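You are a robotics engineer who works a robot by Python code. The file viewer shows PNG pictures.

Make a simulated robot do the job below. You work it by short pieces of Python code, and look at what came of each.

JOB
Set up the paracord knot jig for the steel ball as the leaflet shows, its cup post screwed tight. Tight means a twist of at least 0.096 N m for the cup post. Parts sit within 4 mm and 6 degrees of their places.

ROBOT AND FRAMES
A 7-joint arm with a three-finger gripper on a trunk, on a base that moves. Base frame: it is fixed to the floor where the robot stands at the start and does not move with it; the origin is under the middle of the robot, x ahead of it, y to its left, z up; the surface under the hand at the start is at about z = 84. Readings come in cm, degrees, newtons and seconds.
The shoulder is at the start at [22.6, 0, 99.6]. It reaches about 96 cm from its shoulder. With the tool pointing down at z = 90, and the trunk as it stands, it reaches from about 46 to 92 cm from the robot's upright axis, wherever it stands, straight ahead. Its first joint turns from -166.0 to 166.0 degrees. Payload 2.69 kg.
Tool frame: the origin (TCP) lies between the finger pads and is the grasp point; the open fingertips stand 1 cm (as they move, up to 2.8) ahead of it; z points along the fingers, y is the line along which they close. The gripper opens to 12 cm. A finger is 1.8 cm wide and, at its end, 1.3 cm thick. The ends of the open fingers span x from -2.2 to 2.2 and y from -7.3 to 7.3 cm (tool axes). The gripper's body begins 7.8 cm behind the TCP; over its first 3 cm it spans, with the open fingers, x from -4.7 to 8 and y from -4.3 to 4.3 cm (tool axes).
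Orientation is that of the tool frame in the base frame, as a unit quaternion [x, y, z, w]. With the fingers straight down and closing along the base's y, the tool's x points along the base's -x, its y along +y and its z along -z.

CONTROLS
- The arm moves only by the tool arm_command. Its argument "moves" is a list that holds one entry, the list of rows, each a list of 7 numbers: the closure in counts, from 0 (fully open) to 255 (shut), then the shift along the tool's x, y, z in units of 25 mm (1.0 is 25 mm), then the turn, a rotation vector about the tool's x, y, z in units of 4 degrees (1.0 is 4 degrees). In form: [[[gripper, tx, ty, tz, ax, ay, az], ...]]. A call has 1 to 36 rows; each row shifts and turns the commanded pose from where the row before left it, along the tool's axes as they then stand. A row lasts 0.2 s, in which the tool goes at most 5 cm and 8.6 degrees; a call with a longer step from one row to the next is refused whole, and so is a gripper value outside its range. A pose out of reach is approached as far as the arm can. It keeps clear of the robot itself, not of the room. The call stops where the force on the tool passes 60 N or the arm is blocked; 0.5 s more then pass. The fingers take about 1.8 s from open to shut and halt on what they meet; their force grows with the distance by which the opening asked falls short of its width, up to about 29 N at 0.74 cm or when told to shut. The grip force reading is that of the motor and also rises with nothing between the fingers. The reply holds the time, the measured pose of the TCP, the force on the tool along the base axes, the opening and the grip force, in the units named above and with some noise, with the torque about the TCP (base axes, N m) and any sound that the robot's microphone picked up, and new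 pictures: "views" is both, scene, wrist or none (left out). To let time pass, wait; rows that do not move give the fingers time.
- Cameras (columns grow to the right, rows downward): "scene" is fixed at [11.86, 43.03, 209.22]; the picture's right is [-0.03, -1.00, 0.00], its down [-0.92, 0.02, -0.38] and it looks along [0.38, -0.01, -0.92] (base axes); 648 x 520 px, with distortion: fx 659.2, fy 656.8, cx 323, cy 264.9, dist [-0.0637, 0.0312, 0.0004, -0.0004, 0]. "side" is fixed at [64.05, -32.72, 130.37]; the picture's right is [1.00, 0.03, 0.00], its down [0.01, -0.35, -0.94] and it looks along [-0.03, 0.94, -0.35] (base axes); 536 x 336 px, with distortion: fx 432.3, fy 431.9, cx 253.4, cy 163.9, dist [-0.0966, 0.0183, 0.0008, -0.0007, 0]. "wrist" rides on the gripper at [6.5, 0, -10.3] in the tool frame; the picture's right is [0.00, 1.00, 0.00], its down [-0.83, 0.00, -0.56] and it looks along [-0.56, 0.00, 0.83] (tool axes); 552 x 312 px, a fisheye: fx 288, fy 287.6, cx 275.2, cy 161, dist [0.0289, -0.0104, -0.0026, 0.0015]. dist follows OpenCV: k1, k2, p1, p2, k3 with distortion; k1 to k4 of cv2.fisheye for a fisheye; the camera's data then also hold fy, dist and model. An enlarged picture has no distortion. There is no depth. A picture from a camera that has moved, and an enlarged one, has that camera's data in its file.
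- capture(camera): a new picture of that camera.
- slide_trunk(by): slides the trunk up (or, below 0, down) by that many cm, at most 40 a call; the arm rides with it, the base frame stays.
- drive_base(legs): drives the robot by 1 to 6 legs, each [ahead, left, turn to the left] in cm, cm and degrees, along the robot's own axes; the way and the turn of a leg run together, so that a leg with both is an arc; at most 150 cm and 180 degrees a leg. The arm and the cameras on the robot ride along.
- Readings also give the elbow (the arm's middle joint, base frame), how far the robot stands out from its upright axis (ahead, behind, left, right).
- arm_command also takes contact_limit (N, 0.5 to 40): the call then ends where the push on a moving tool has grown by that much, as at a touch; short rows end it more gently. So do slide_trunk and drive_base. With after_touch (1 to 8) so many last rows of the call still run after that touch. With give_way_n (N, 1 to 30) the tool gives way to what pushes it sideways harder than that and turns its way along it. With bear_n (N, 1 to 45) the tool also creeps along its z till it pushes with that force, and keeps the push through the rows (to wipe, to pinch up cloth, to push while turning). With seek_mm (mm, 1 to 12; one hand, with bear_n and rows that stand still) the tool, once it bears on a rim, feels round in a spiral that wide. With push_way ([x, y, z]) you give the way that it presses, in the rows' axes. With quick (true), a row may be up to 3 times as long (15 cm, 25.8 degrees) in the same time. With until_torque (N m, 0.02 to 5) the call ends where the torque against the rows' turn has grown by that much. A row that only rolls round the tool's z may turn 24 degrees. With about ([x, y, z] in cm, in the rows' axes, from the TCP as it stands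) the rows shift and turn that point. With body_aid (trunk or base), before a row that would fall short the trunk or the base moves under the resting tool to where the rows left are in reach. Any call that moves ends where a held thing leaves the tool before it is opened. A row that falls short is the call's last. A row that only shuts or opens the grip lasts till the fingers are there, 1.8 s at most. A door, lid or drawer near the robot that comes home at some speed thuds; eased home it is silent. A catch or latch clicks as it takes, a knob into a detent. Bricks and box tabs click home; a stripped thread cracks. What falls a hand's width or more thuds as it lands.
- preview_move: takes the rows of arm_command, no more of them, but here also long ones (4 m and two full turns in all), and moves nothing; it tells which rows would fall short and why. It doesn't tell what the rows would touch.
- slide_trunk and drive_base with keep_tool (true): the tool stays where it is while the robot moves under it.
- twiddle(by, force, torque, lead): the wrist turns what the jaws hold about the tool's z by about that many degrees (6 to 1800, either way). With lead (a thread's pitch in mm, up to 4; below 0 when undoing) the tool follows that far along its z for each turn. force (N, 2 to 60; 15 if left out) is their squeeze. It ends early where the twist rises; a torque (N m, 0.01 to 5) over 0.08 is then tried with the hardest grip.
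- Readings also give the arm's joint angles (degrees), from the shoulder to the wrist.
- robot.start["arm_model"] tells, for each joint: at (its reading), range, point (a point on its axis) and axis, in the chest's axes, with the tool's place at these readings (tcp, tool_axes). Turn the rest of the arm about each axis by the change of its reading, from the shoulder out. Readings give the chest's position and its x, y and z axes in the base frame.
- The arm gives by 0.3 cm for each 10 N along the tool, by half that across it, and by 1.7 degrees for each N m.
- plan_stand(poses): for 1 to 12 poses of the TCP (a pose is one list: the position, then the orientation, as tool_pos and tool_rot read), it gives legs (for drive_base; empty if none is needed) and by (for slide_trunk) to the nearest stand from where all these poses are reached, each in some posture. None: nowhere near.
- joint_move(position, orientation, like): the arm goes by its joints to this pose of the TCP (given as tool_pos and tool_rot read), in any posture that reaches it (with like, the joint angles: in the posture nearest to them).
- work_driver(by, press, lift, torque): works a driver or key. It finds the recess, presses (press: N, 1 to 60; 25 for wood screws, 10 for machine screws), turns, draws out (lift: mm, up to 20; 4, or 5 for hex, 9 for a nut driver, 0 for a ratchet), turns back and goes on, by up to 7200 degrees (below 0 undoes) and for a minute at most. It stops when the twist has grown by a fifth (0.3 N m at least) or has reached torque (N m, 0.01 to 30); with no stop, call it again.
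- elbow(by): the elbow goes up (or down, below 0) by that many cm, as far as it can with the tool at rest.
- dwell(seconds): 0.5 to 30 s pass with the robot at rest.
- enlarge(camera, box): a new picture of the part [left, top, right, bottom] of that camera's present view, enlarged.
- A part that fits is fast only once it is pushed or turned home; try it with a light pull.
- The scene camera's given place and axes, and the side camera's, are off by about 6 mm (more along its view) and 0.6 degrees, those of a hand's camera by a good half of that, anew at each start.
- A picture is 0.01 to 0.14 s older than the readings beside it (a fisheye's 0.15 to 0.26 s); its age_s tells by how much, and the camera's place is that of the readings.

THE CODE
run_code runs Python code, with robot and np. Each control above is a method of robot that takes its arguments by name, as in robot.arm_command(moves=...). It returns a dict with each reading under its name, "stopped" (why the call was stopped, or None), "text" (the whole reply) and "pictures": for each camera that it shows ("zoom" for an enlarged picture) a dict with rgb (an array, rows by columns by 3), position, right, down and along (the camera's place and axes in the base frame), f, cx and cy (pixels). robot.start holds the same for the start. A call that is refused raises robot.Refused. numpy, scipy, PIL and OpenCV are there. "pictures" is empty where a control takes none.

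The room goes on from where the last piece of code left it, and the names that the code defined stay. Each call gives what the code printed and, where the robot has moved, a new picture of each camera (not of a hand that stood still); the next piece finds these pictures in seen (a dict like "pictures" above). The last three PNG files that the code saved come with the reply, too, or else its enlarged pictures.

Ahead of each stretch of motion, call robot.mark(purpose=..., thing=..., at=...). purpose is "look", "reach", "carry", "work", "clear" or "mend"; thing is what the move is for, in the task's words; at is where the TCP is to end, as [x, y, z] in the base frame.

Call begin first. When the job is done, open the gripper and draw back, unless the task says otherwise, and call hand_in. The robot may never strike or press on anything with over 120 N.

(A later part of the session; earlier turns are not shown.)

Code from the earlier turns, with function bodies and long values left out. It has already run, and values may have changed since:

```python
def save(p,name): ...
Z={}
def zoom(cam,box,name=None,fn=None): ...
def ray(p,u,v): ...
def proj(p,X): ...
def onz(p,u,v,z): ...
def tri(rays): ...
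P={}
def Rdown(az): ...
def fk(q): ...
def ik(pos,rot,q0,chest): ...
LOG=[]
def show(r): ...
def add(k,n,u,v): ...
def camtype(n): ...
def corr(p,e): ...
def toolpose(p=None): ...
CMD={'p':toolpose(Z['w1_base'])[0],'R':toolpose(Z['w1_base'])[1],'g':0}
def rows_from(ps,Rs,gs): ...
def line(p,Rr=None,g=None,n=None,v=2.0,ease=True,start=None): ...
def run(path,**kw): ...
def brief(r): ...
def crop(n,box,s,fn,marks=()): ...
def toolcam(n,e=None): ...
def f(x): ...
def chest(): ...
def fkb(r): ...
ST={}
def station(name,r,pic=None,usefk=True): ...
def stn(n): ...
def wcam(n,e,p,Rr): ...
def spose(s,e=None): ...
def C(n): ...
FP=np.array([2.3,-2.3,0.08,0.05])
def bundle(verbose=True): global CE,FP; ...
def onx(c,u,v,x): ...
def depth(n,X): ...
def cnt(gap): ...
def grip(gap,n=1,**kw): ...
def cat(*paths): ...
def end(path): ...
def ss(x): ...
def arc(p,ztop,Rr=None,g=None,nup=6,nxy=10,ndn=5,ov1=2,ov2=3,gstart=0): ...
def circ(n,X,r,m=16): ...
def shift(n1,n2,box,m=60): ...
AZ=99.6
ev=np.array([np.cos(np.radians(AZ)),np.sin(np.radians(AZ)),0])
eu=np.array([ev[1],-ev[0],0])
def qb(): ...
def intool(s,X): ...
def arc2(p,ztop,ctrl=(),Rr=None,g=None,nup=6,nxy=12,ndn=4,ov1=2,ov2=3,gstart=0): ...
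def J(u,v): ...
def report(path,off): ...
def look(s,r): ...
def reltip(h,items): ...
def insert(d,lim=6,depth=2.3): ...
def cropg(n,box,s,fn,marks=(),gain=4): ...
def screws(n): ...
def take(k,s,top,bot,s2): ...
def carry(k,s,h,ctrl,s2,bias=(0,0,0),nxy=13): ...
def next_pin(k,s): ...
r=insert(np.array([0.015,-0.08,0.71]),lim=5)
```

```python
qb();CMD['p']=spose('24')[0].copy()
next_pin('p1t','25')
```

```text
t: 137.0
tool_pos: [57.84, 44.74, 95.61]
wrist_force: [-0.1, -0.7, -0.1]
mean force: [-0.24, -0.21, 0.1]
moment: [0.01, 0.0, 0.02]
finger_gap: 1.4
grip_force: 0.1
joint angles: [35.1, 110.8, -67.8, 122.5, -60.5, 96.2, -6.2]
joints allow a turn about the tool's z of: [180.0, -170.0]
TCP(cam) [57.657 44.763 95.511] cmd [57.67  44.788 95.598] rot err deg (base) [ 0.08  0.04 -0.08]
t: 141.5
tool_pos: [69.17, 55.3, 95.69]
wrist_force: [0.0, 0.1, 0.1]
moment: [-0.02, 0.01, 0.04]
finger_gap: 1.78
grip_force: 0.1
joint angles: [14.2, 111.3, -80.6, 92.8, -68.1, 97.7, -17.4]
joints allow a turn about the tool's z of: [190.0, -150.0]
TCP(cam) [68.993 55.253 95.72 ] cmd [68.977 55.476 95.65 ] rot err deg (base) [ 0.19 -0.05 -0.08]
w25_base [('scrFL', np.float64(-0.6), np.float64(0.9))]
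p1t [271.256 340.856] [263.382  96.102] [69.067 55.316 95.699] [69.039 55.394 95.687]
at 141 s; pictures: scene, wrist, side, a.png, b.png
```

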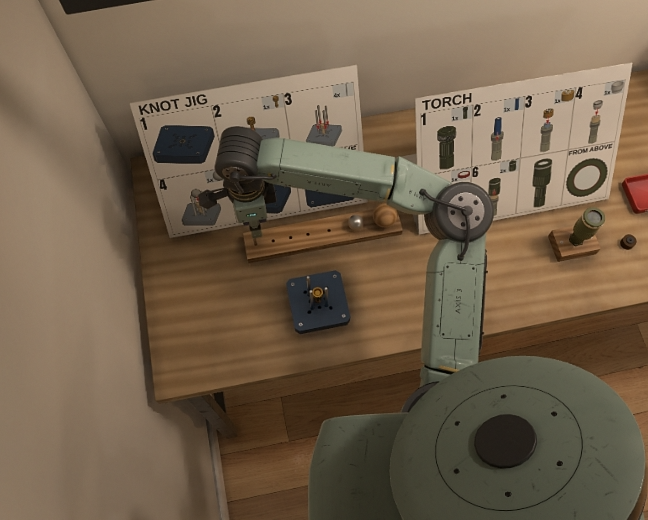

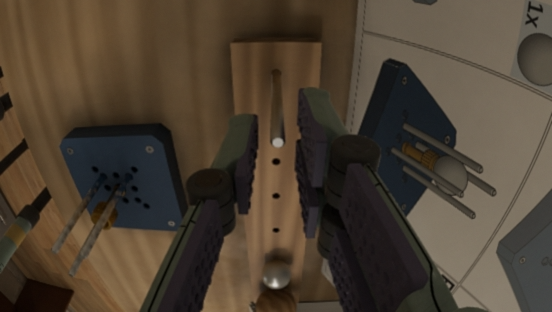

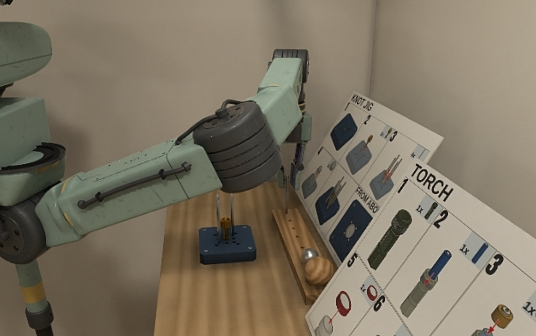

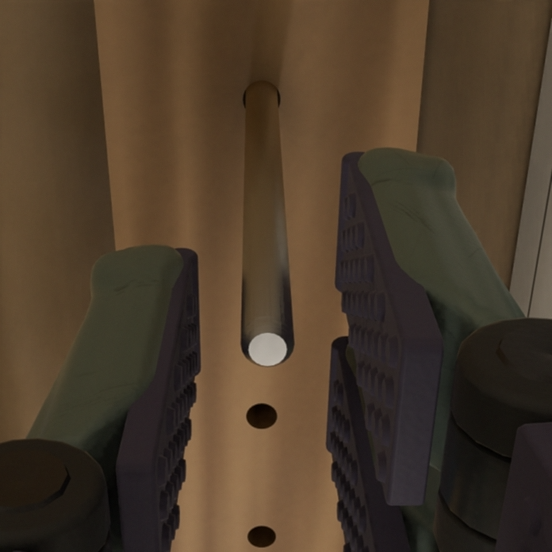

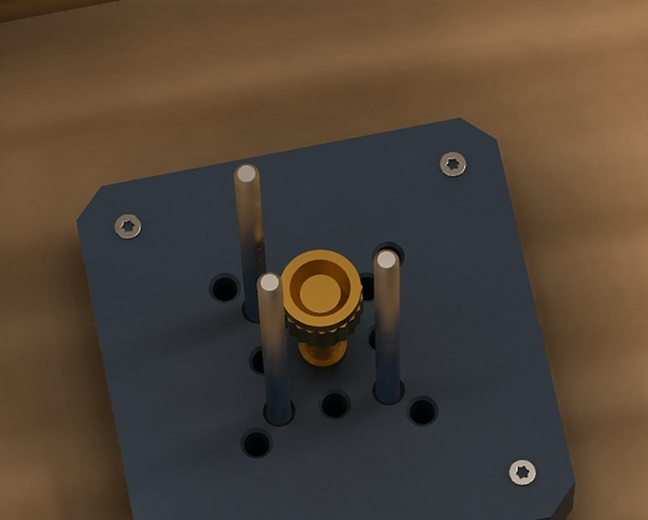

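```python
take('p1t','25',(267.7,349),(262,99.5),'26')
assert 0.54<LOG[-1]['finger_gap']<0.66
carry('p1t','26','hFR',[(5,-1.2)],'27',bias=np.array([0.12,-0.05,0]),nxy=12)
```

```text
pin in tool [ 0.735 -0.024 -0.294] [ 0.753 -0.04   9.097]
t: 142.6
tool_pos: [69.11, 55.38, 95.7]
wrist_force: [-0.3, 0.7, 0.0]
moment: [0.02, 0.01, 0.04]
finger_gap: 0.58
grip_force: 27.6
joint angles: [14.0, 111.3, -80.6, 92.7, -68.2, 97.7, -17.4]
joints allow a turn about the tool's z of: [190.0, -150.0]
TCP(cam) [69.015 55.481 95.671] cmd [69.052 55.475 95.681] rot err deg (base) [ 0.02 -0.16 -0.16]
w26_base [('scrFL', np.float64(-1.1), np.float64(0.2))]
off [ -0.141   0.669 -10.701]
[[14.51, 10.08, 84.99], [14.51, 10.08, 85.24], [14.51, 10.08, 85.87], [14.51, 10.08, 86.69], [14.51, 10.08, 87.51], [14.51, 10.08, 88.15], [14.13, 9.64, 88.4], [13.13, 8.47, 88.4], [11.68, 6.82, 88.4], [9.98, 4.97, 88.4], [8.21, 3.15, 88.4], [6.51, 1.55, 88.4], [4.99, 0.28, 88.4], [3.73, -0.6, 88.4], [2.76, -1.13, 88.4], [2.07, -1.39, 88.24], [1.66, -1.47, 87.9], [1.52, -1.49, 87.56], [1.52, -1.49, 87.41]]
min dist to post axis 2.129660817156711
t: 146.6
tool_pos: [58.1, 41.88, 98.04]
wrist_force: [0.2, -0.2, -0.1]
moment: [-0.02, -0.03, 0.01]
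finger_gap: 0.58
grip_force: 27.7
joint angles: [40.1, 111.3, -63.6, 122.1, -57.7, 99.1, -9.7]
joints allow a turn about the tool's z of: [190.0, -170.0]
TCP(cam) [58.004 41.939 98.019] cmd [58.206 41.896 98.108] rot err deg (base) [ 0.11 -0.05 -0.07]
[58.045 41.915 98.027] [58.029 41.925 98.021]
w27_base [('scrFL', np.float64(-1.0), np.float64(-3.0)), ('scrNL', np.float64(-0.2), np.float64(-3.0)), ('scrNR', np.float64(0.1), np.float64(-2.1))]
w27_tip [217.806 215.23 ]
d27_z [351.336 267.931]
s27_z [389.737 172.974]
at 147 s; pictures: scene, wrist, side, a.png, b.png, c.png
```

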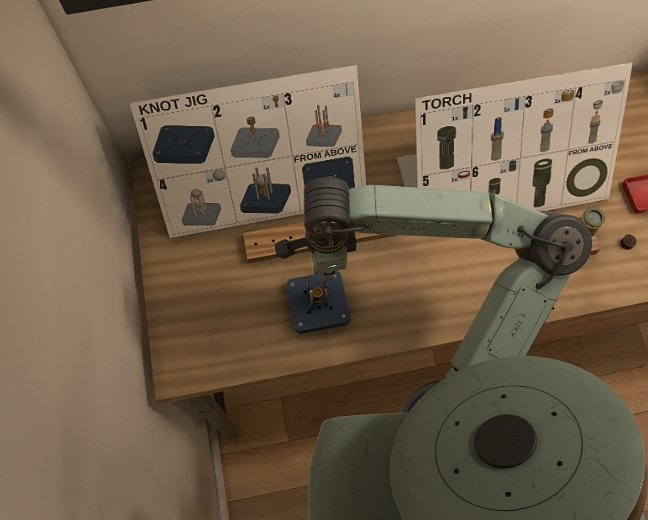

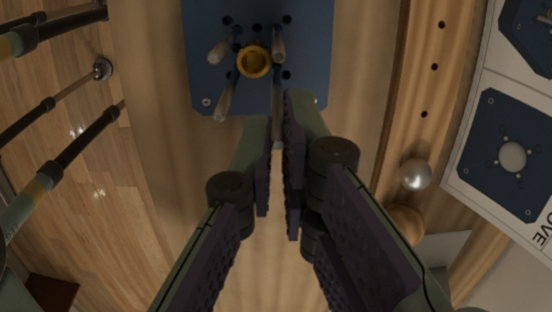

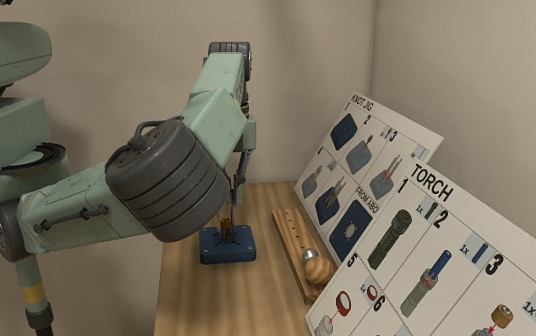

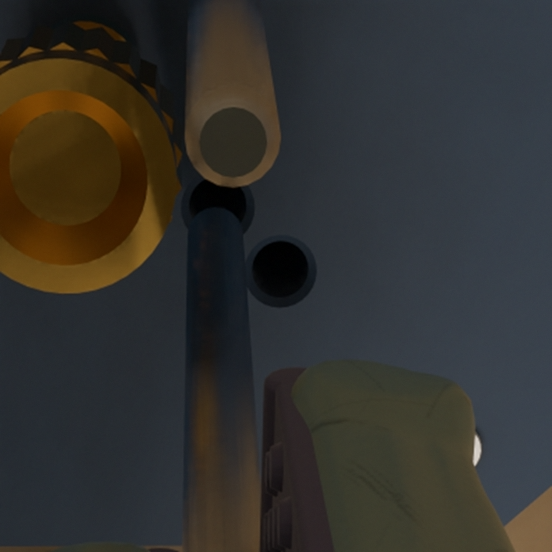

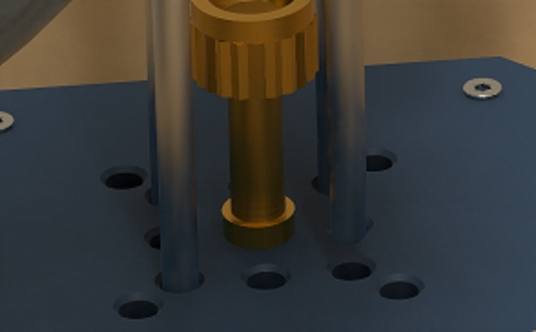

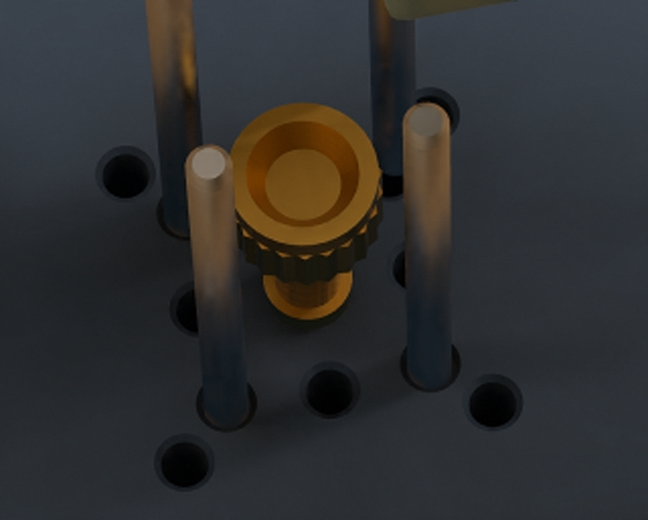

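```python
X=reltip('hFR',[('w27_tip',(216,231.5),(218,208.5),'hFR'),('d27_z',(348.5,236),(351,268),'hFR'),('s27_z',(393.5,158),(389.7,173.5),'hFR')])
```

```text
w27_tip resid [-0.2  6.7]
d27_z resid [ 0.3 -0.1]
s27_z resid [ 0.  -0.5]
tip-hole [-0.018 -0.069  0.64 ] uv -0.029505697291983574 -0.06510174086553541 [0.011 0.007 0.012]
at 147 s; pictures: a.png, b.png, c.png
```

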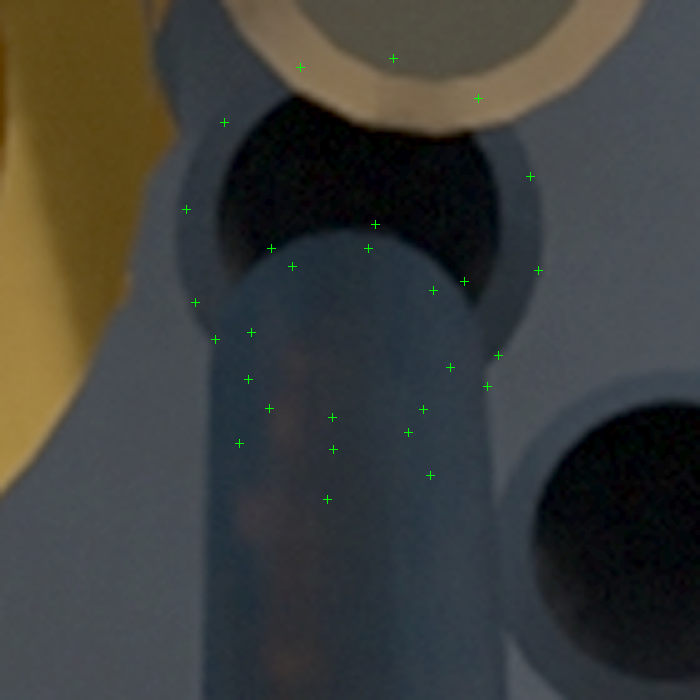

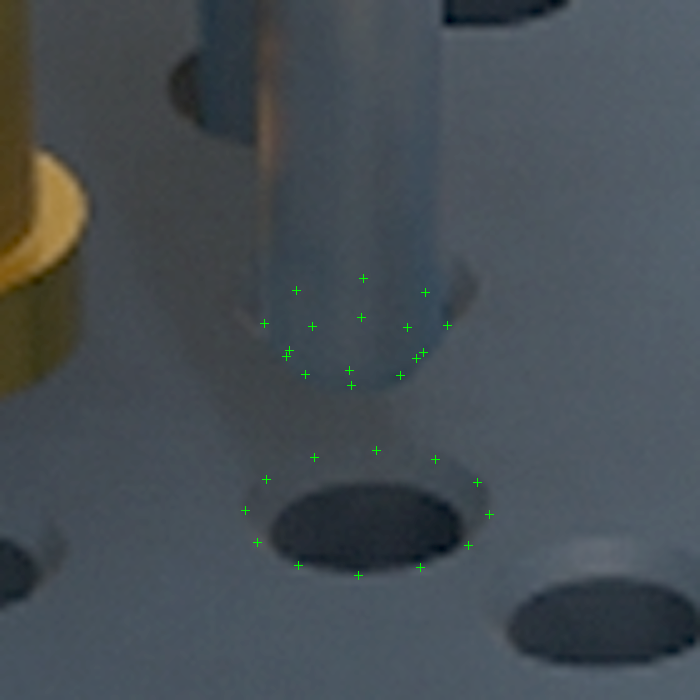

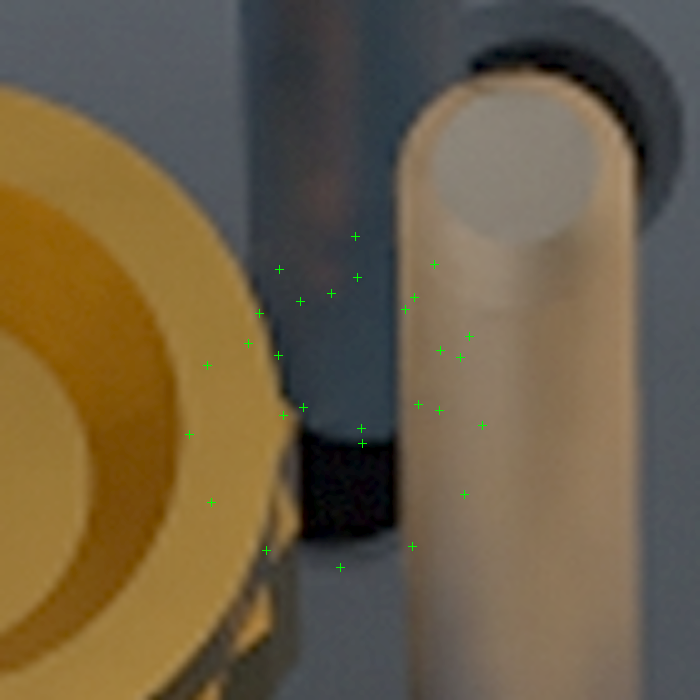

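```python
r=insert(np.array([-0.015,-0.055,0.63]),lim=5)
look('28',r);screws('w28_base')
zoom('wrist',[180,20,345,200],'w28_pin','a.png')
```

```text
t: 150.4
tool_pos: [58.13, 42.11, 95.63]
wrist_force: [-0.1, 0.2, 0.4]
moment: [0.02, -0.02, -0.03]
finger_gap: 0.58
grip_force: 28.0
joint angles: [40.1, 109.9, -66.2, 124.3, -60.2, 97.0, -9.0]
joints allow a turn about the tool's z of: [190.0, -170.0]
stopped in row 16: the force on the tool changed by as much as was asked; the commanded pose now lies on the row's line, as far along as the tool got
TCP(cam) [58.136 42.075 95.642] cmd [58.221 41.951 95.178] rot err deg (base) [ 0.08 -0.06 -0.08]
depth 1.7378841607257938
[58.126 42.07  95.642] [58.113 42.025 95.653]
w28_base [('scrFL', np.float64(1.0), np.float64(-3.5)), ('scrNR', np.float64(1.0), np.float64(-1.4))]
at 150 s; pictures: scene, wrist, side, b.png, c.png, a.png
```

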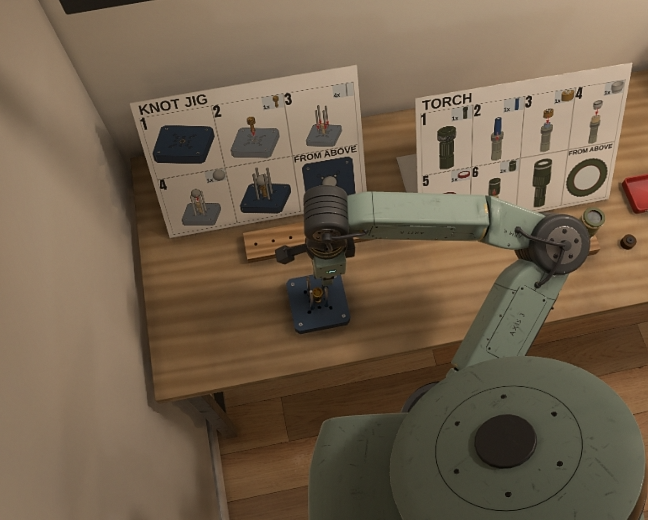

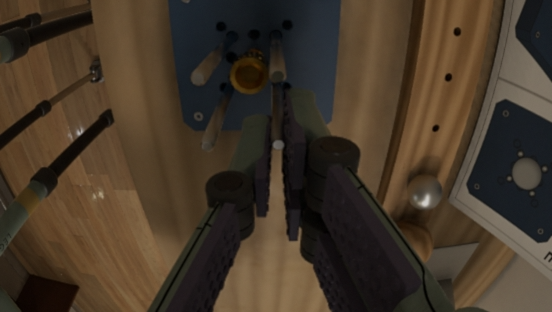

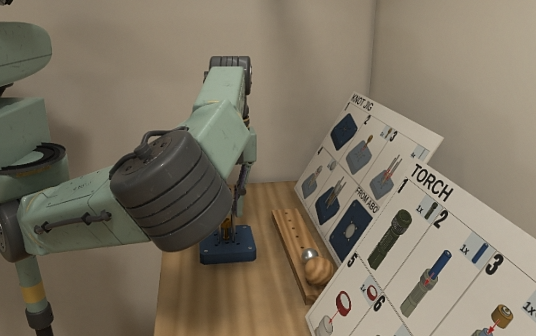

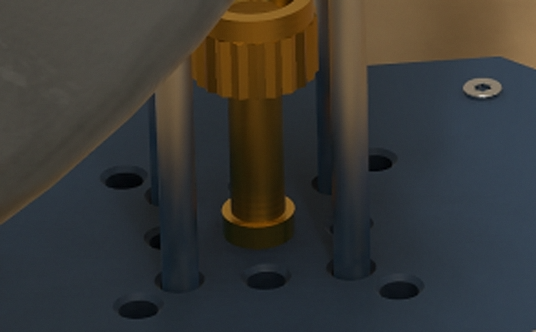

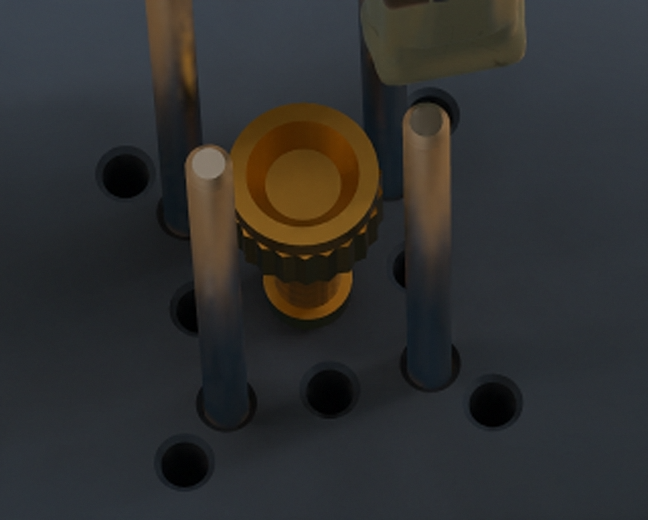

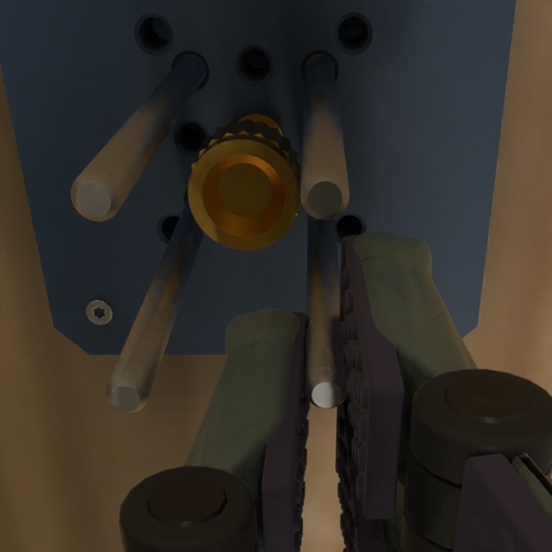

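```python
qb();CMD['p']=spose('28')[0].copy();print(P['ball'],FP,P['p4t'])
robot.mark(purpose='clear',thing='pin',at=CMD['p'].tolist())
r=grip(1.4)
tgt=P['ball']-0.06*eu;tgt[2]=P['ball'][2]-0.65+FP[0]
path=arc(tgt,99.3,None,cnt(4.6),nup=5,nxy=11,ndn=11,ov1=1,ov2=6,gstart=6)
print(np.array(path[0]));print(robot.preview_move(moves=[rows_from(*path)])['text'])
robot.mark(purpose='reach',thing='steel ball',at=tgt.tolist())
r=run(path)
zoom('wrist',[195,60,365,230],'w29_ball','a.png');station('29',r,Z['w29_ball'])
zoom('scene',[295,265,345,315],'s29_jig','b.png')
zoom('side',[275,220,350,285],'d29_ball','c.png')
zoom('wrist',[0,0,200,220],'w29_base');screws('w29_base')
print(proj(C('w29_ball'),P['ball']),ST['29']['p'],fkb(r)[0])
```

```text
[72.469 35.596 87.982] [ 2.089 -2.68   0.135  0.039] [70.79  45.438 95.971]
t: 150.9
tool_pos: [58.13, 42.11, 95.63]
wrist_force: [-0.4, 0.3, -0.8]
mean force: [0.17, 0.0, 0.15]
moment: [0.0, 0.02, -0.01]
finger_gap: 1.39
grip_force: 0.0
joint angles: [40.1, 109.9, -66.2, 124.3, -60.2, 97.0, -9.0]
joints allow a turn about the tool's z of: [190.0, -170.0]
TCP(cam) [58.135 42.064 95.632] cmd [58.111 42.014 95.641] rot err deg (base) [ 0.08 -0.06 -0.08]
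[[58.111 42.014 96.022]
 [58.111 42.014 96.929]
 [58.111 42.014 98.012]
 [58.111 42.014 98.92 ]
 [58.444 41.864 99.3  ]
 [59.357 41.454 99.3  ]
 [60.722 40.84  99.3  ]
 [62.408 40.082 99.3  ]
 [64.288 39.237 99.3  ]
 [66.233 38.363 99.07 ]
 [68.113 37.518 98.439]
 [69.799 36.759 97.496]
 [71.164 36.146 96.331]
 [72.077 35.736 95.032]
 [72.41  35.586 93.689]
 [72.41  35.586 92.39 ]
 [72.41  35.586 91.225]
 [72.41  35.586 90.282]
 [72.41  35.586 89.651]
 [72.41  35.586 89.421]]
every row is in reach
t: 155.3
tool_pos: [72.28, 35.45, 89.54]
wrist_force: [0.2, 0.1, 0.1]
moment: [0.0, -0.01, 0.03]
finger_gap: 4.59
grip_force: 0.1
joint angles: [43.0, 100.7, -77.3, 108.5, -75.7, 98.3, -31.5]
joints allow a turn about the tool's z of: [210.0, -140.0]
TCP(cam) [72.311 35.486 89.542] cmd [72.41  35.586 89.421] rot err deg (base) [ 0.09 -0.08 -0.06]
w29_base [('scrFR', np.float64(-0.8), np.float64(1.0))]
[279.369 252.685] [72.307 35.508 89.526] [72.328 35.59  89.496]
at 155 s; pictures: scene, wrist, side, a.png, b.png, c.png
```

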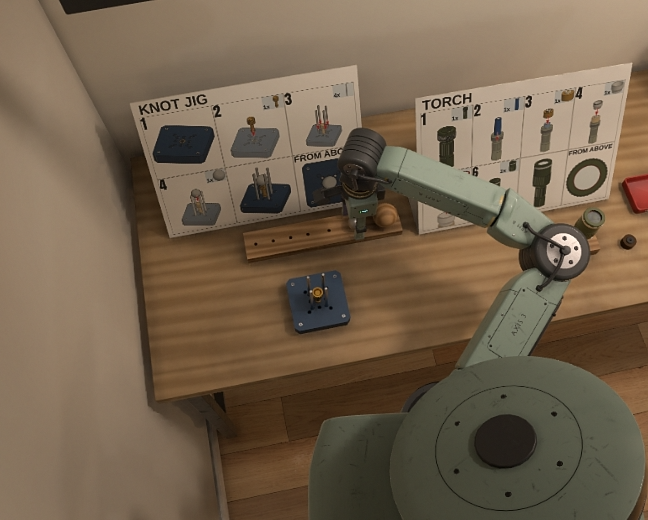

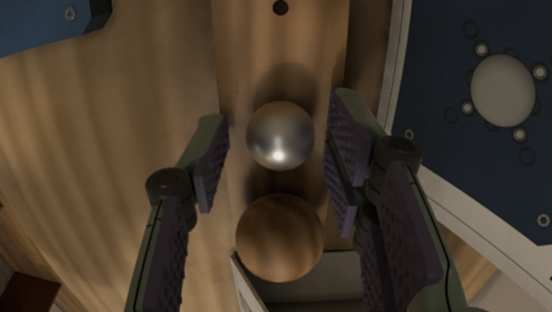

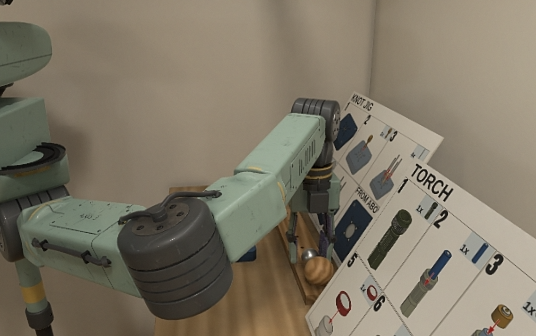

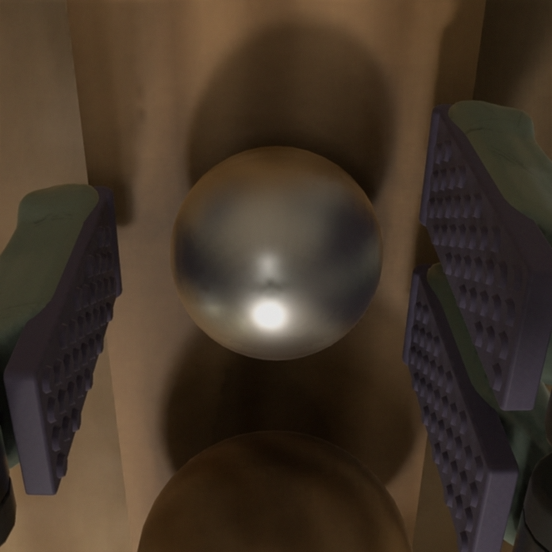

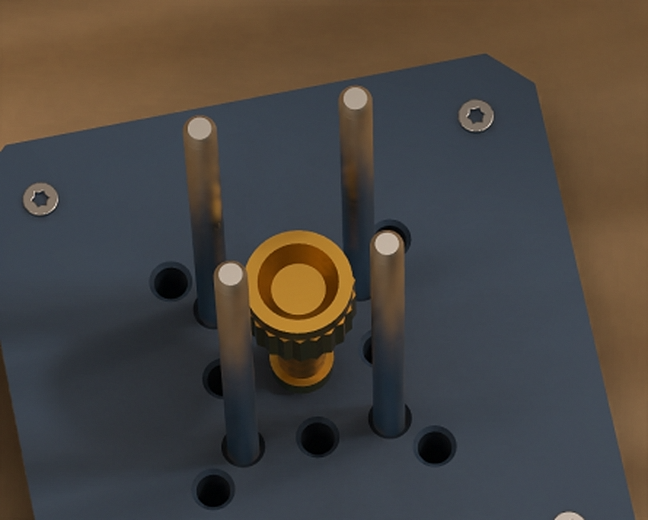

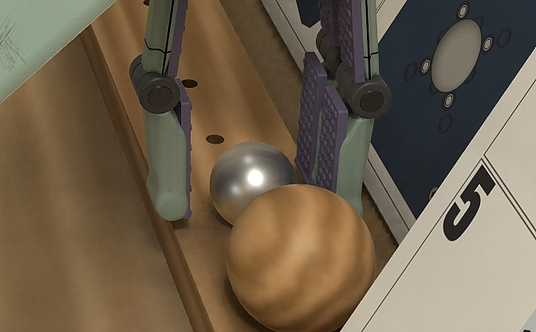

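```python
for h,uv in [('hFL',(199.5,128)),('hFR',(355,98)),('hNL',(231,273.5)),('hNR',(386.7,243.3))]:
    d=onz(C('s29_jig'),*uv,P['ctr'][2]+9.2)-P['ctr'];print(h,round(d@eu,3),round(d@ev,3))
add('ball','w29_ball',277.5,253);qb()
t=intool('29',P['ball']);print('ball in tool',t,LOG[-1]['elbow'])
c=C('w29_ball');D=np.linalg.norm(P['ball']-c['position']);print('R',D*np.sin(np.arccos(ray(c,172,253)[1]@ray(c,383,253)[1])/2),D*np.sin(np.arccos(ray(c,277,146)[1]@ray(c,277,360)[1])/2))
CMD['p']=spose('29')[0].copy()
tgt=CMD['p']+t[0]*ev+(t[1]-0.03)*eu+[0,0,-0.1]
robot.mark(purpose='reach',thing='steel ball',at=tgt.tolist())
r=run(([tgt,tgt],[CMD['R']]*2,[cnt(3.9),cnt(2.65)]))
zoom('wrist',[195,60,365,230],'w30_ball','a.png');station('30',r,Z['w30_ball'])
zoom('side',[275,220,350,285],'d30_ball','b.png')
zoom('wrist',[0,0,200,220],'w30_base');screws('w30_base')
```

```text
hFL 1.407 1.411
hFR 1.423 -1.406
hNL -1.412 1.38
hNR -1.398 -1.416
ball in tool [0.047 0.148 1.546] [55.95, 4.09, 107.03]
R 1.5821351715804988 1.5986629436154594
t: 156.5
tool_pos: [72.51, 35.68, 89.41]
wrist_force: [-0.4, 2.3, 0.5]
moment: [0.04, 0.03, -0.02]
finger_gap: 3.13
grip_force: 13.9
joint angles: [42.9, 100.6, -77.4, 108.3, -75.8, 98.2, -31.7]
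joints allow a turn about the tool's z of: [210.0, -140.0]
TCP(cam) [72.461 35.696 89.318] cmd [72.433 35.589 89.425] rot err deg (base) [ 0.2  -0.02 -0.06]
w30_base [('scrFR', np.float64(-0.6), np.float64(-3.5))]
at 157 s; pictures: scene, wrist, side, a.png, b.png
```

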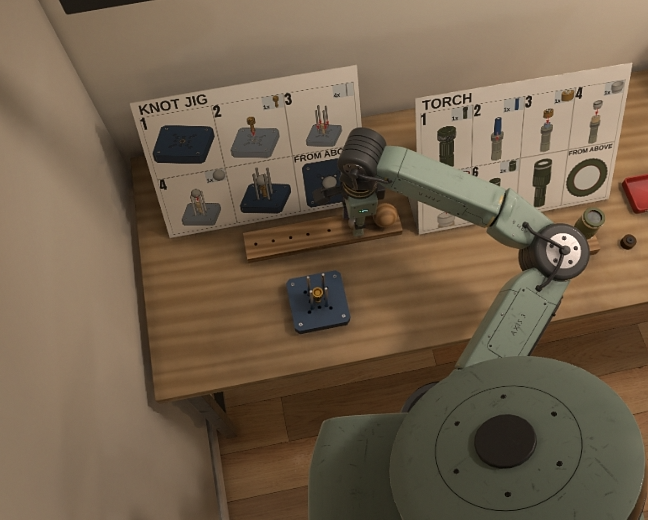

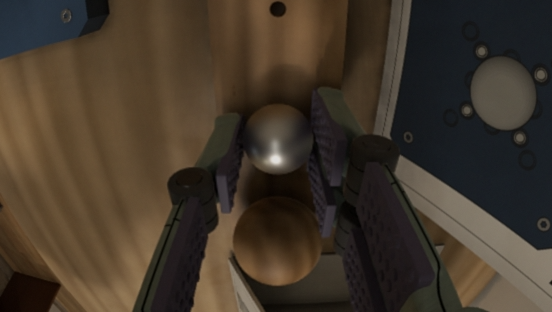

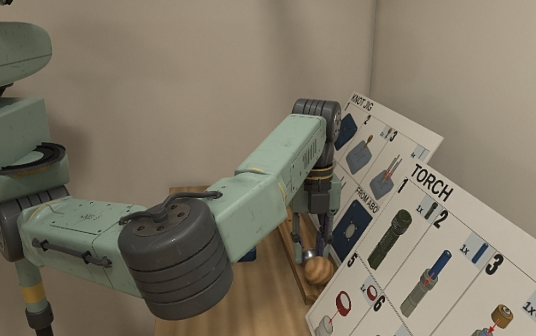

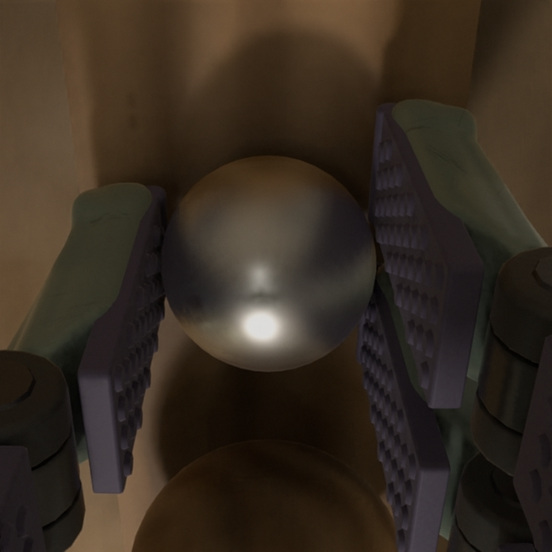

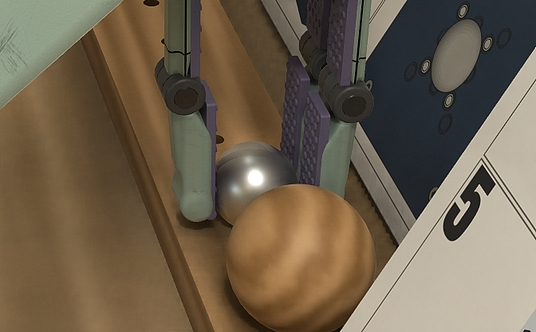

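```python
add('ball','w30_ball',269,263.5);qb()
CMD['p']=spose('30')[0].copy();print(CMD['p'],intool('30',P['ball']))
tgt=J(0.21+0.1,0);tgt[2]=98.7
path=arc(tgt,100.3,nup=11,nxy=12,ndn=5,ov1=8,ov2=2)
ps=np.array(path[0])-P['ctr'];print(np.c_[ps@eu,ps@ev,ps[:,2]+P['ctr'][2]].round(2).tolist())
print(robot.preview_move(moves=[rows_from(*path)])['text'])
robot.mark(purpose='carry',thing='steel ball',at=tgt.tolist())
r=run(path)
zoom('wrist',[205,45,355,195],'w31_ball','a.png');station('31',r,Z['w31_ball'])
zoom('scene',[295,255,345,305],'s31_jig','b.png')
zoom('side',[195,175,265,245],'d31_ball','c.png')
zoom('wrist',[180,0,400,170],'w31_base');screws('w31_base')
zoom('wrist',[195,60,365,230],'w31_b2')
qb();p,Rr=spose('31');print((p-P['ctr'])@eu,(p-P['ctr'])@ev,p[2],np.degrees((Rr*Rdown(AZ).inv()).as_rotvec()))
```

```text
[72.458 35.619 89.373] [-0.027  0.006  1.382]
[[14.55, -10.75, 89.63], [14.55, -10.75, 90.33], [14.55, -10.75, 91.37], [14.27, -10.53, 92.66], [13.5, -9.95, 94.09], [12.33, -9.07, 95.58], [10.86, -7.96, 97.02], [9.19, -6.7, 98.31], [7.43, -5.37, 99.35], [5.67, -4.04, 100.05], [4.0, -2.79, 100.3], [2.54, -1.68, 100.3], [1.36, -0.8, 100.3], [0.59, -0.21, 100.13], [0.31, 0.0, 99.74], [0.31, 0.0, 99.26], [0.31, 0.0, 98.87], [0.31, 0.0, 98.7]]
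every row is in reach
t: 160.5
tool_pos: [56.76, 43.81, 98.67]
wrist_force: [0.9, -0.3, -1.4]
moment: [0.01, 0.0, 0.01]
finger_gap: 3.13
grip_force: 13.9
joint angles: [37.2, 113.2, -63.3, 121.8, -56.1, 98.1, -6.7]
joints allow a turn about the tool's z of: [180.0, -170.0]
TCP(cam) [56.598 43.88  98.639] cmd [56.625 43.839 98.7  ] rot err deg (base) [ 0.01 -0.   -0.15]
w31_base [('scrFL', np.float64(-0.7), np.float64(-1.3)), ('scrNL', np.float64(0.1), np.float64(-1.4))]
0.3590135264695012 -0.010205171239773627 98.6726817857026 [ 0.039 -0.044 -0.249]
at 160 s; pictures: scene, wrist, side, a.png, b.png, c.png
```

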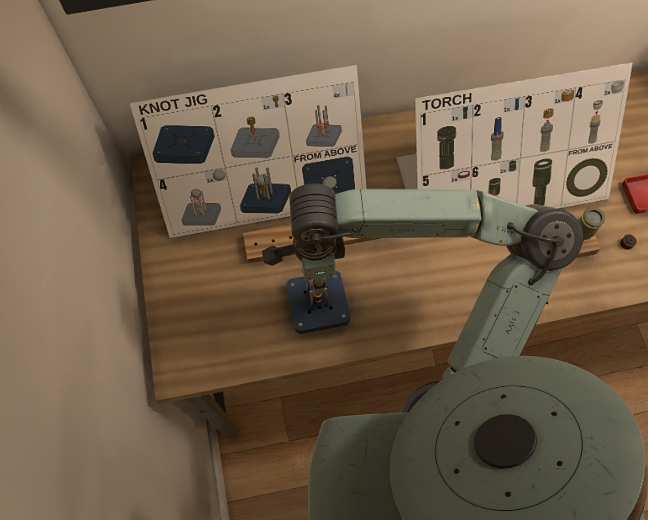

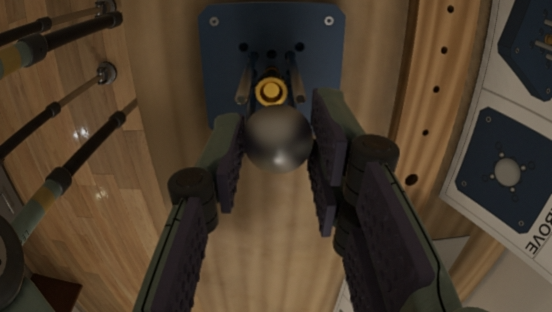

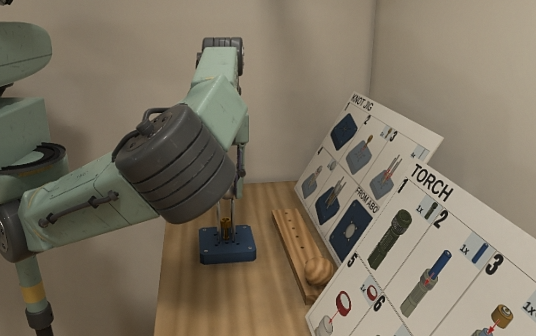

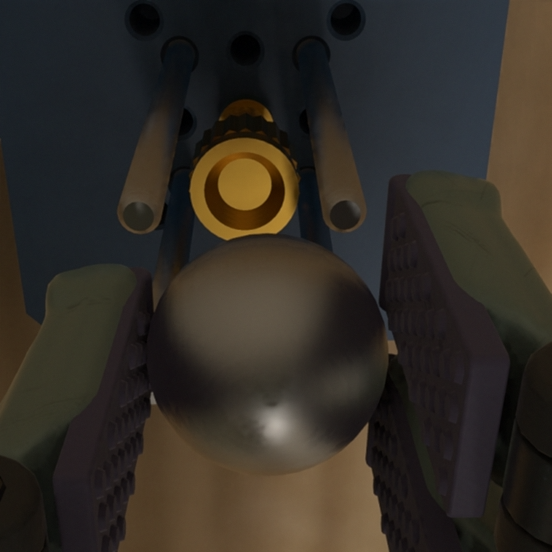

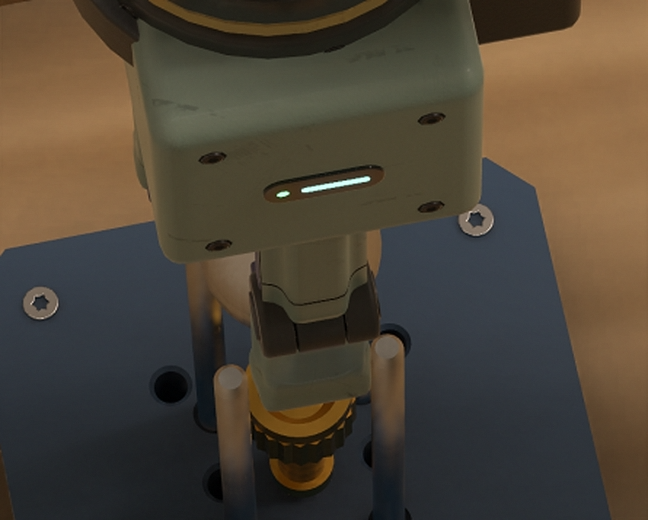

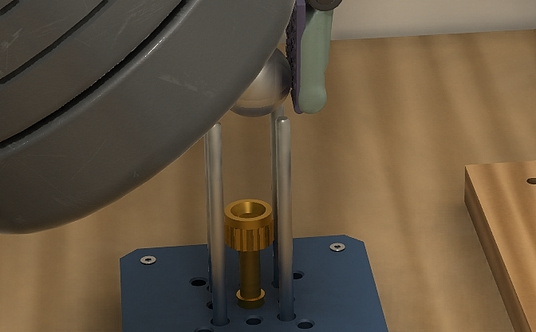

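```python
add('hFL','w31_ball',311,54.5);add('hNL','w31_ball',179.5,55);qb()
zt=P['ctr'][2]+9.2
for n,uv in [('FL',(345,213.5)),('NL',(138.5,215))]: print(n,intool('31',onz(C('w31_ball'),*uv,zt)))
print('cup',intool('31',onz(C('w31_ball'),244.5,189,P['ctr'][2]+4.42)))
c=toolcam('w31_ball');o,d=ray(c,268.5,354.5);print('ball',o+d*(1.385-o[2])/d[2])
p,Rr=spose('31');print((p-P['ctr'])@eu,(p-P['ctr'])@ev,p[2])
zoom('side',[212,180,252,210],'d31_z')
pts=[[x,y,2.06] for x in(-.9,.9) for y in (-1.565,-2.85)]+[[x,1.565,2.06] for x in (-2.2,-.4,.4,2.2)]
crop('s31_jig',(200,290,420,430),4,'a.png',[proj(C('s31_jig'),p+Rr.apply(q)) for q in pts]+[proj(C('s31_jig'),P[h]+[0,0,9.2]) for h in ['hNL','hNR']])
crop('d31_z',(0,0,536,332),2,'b.png',[proj(C('d31_z'),p+Rr.apply(q)) for q in pts]+[proj(C('d31_z'),P[h]+[0,0,9.2]) for h in ['hFR','hNR']])
```

```text
FL [1.444 1.055 2.656]
NL [ 1.409 -1.749  2.654]
cup [ 0.053 -0.353  7.434]
ball [-0.037  0.02   1.385]
0.35782954209142565 -0.019200357047075445 98.68022596777986
at 160 s; pictures: a.png, b.png
```

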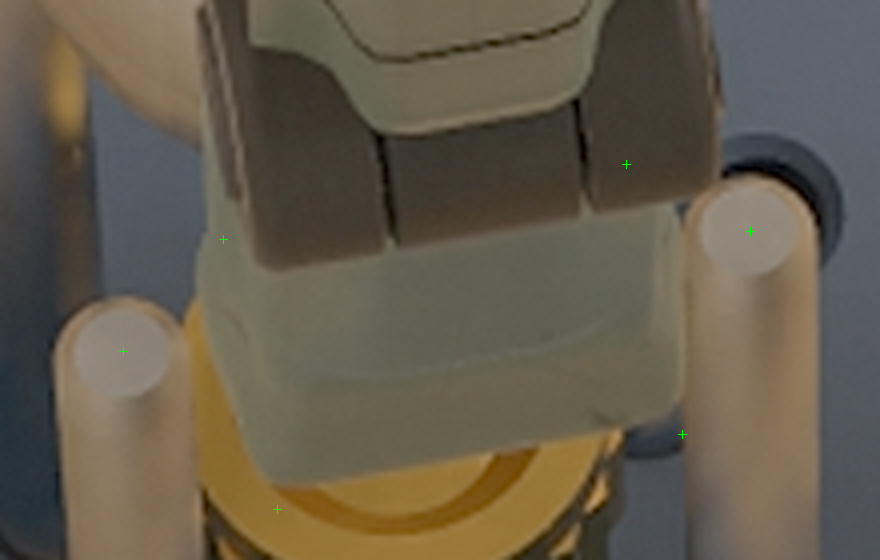

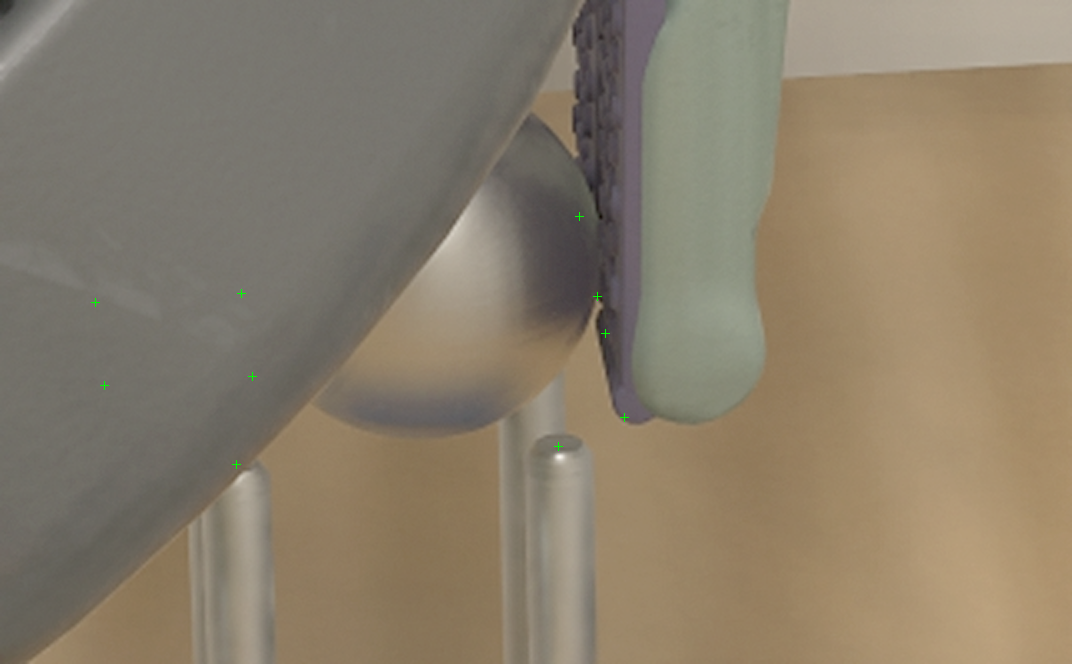

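```python
CMD['p']=spose('31')[0].copy()
xy=(CMD['p']-0.145*eu+0.03*ev)[:2]
a=line(np.r_[xy,98.3],n=2,ease=False);a[0][0][:2]=0.2*CMD['p'][:2]+0.8*xy
b=line(np.r_[xy,93.8],n=24,ease=False,start=end(a))
robot.mark(purpose='carry',thing='steel ball',at=np.r_[xy,94.1].tolist())
r=run(cat(a,b),contact_limit=3)
def lookb(s,r):
    zoom('wrist',[195,45,365,215],f'w{s}_ball','a.png');station(s,r,Z[f'w{s}_ball'])
    zoom('scene',[295,265,345,315],f's{s}_jig','b.png')
    zoom('side',[195,185,265,250],f'd{s}_ball','c.png')
    zoom('wrist',[180,0,400,170],f'w{s}_base');screws(f'w{s}_base')
    qb();p,Rr=spose(s);print((p-P['ctr'])@eu,(p-P['ctr'])@ev,p[2],'ball over cup top',p[2]-1.385-P['ctr'][2]-4.42)
lookb('32',r)
```

```text
t: 166.1
tool_pos: [56.54, 43.88, 94.12]
wrist_force: [-1.0, -0.6, 0.6]
moment: [-0.01, -0.02, -0.01]
finger_gap: 3.13
grip_force: 14.0
joint angles: [37.3, 110.6, -68.2, 126.3, -60.6, 94.0, -5.3]
joints allow a turn about the tool's z of: [180.0, -170.0]
stopped in row 26: the force on the tool changed by as much as was asked; the commanded pose now lies on the row's line, as far along as the tool got
TCP(cam) [56.512 43.84  94.048] cmd [56.527 43.836 93.8  ] rot err deg (base) [0.11 0.02 0.02]
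w32_base [('scrFL', np.float64(-1.3), np.float64(-1.3)), ('scrNL', np.float64(-1.1), np.float64(-1.3))]
0.24489086728254958 0.03755697765329969 94.10802859951286 ball over cup top 1.4803758734140775
at 166 s; pictures: scene, wrist, side, a.png, b.png, c.png
```

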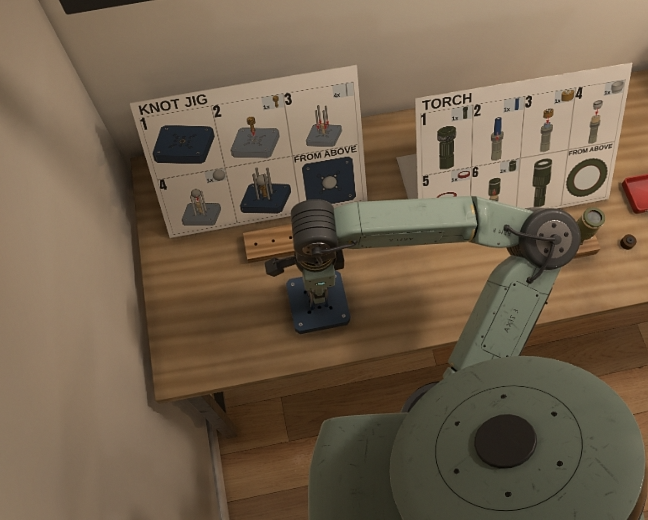

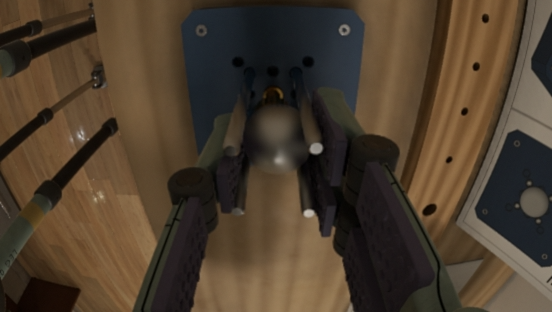

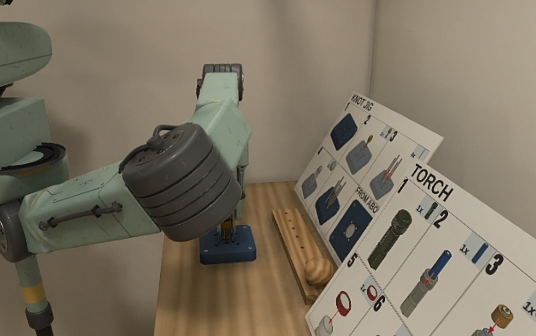

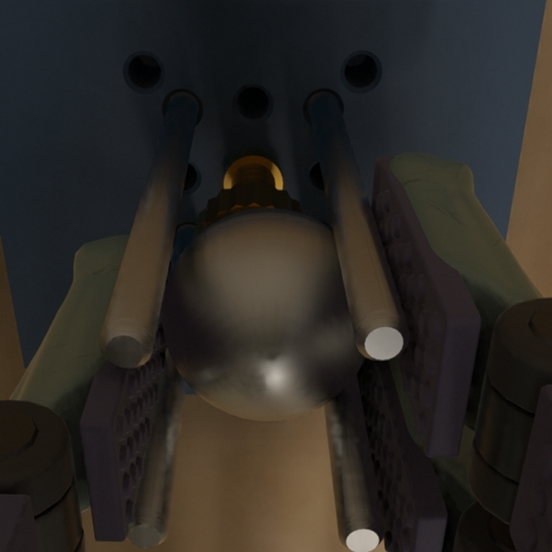

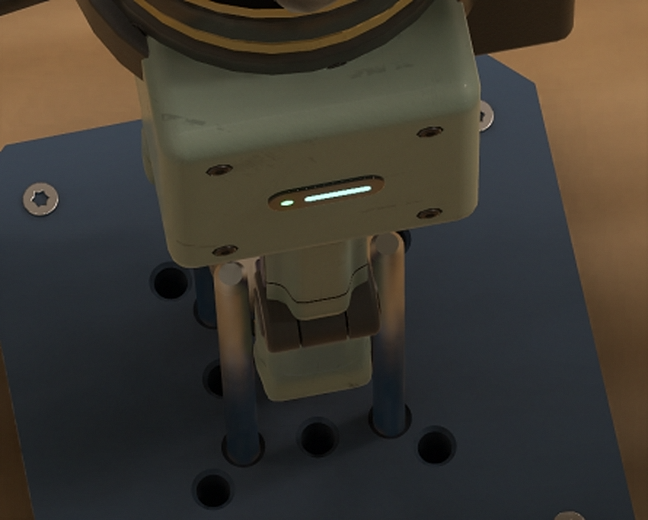

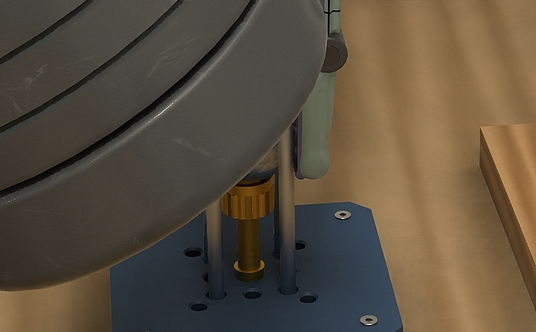

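```python
CMD['p']=spose('32')[0].copy()
up=CMD['p']+[0,0,15]
robot.mark(purpose='clear',thing='steel ball',at=up.tolist())
r=run(([CMD['p']]*3,[CMD['R']]*3,[cnt(3.4),cnt(3.9),cnt(4.9)]))
assert r['finger_gap']>4.6
zoom('wrist',[195,45,365,215],'w33_ball')
path=line(up,n=14);print(robot.preview_move(moves=[rows_from(*path)])['text'])
r=run(path)
zoom('wrist',[225,0,335,90],'w34_jig','a.png');station('34',r,Z['w34_jig'])
zoom('scene',[295,265,345,315],'s34_jig','b.png')
zoom('side',[195,188,262,252],'d34_jig','c.png')
```

```text
t: 167.1
tool_pos: [56.53, 43.87, 94.13]
wrist_force: [0.2, -0.1, -0.7]
mean force: [-0.25, -0.11, 0.01]
moment: [0.02, 0.0, -0.04]
finger_gap: 4.81
grip_force: 0.0
joint angles: [37.3, 110.6, -68.2, 126.3, -60.6, 94.0, -5.3]
joints allow a turn about the tool's z of: [180.0, -170.0]
TCP(cam) [56.499 43.839 94.057] cmd [56.553 43.869 94.108] rot err deg (base) [0.1  0.1  0.03]
every row is in reach
t: 170.4
tool_pos: [56.59, 43.71, 109.22]
wrist_force: [0.0, 0.4, 0.3]
moment: [-0.01, -0.01, -0.01]
finger_gap: 4.81
grip_force: 0.1
joint angles: [35.7, 120.1, -54.8, 108.8, -48.0, 108.0, -9.5]
joints allow a turn about the tool's z of: [180.0, -160.0]
TCP(cam) [ 56.355  43.669 109.119] cmd [ 56.553  43.869 109.108] rot err deg (base) [-0.01  0.09 -0.02]
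at 170 s; pictures: scene, wrist, side, a.png, b.png, c.png
```

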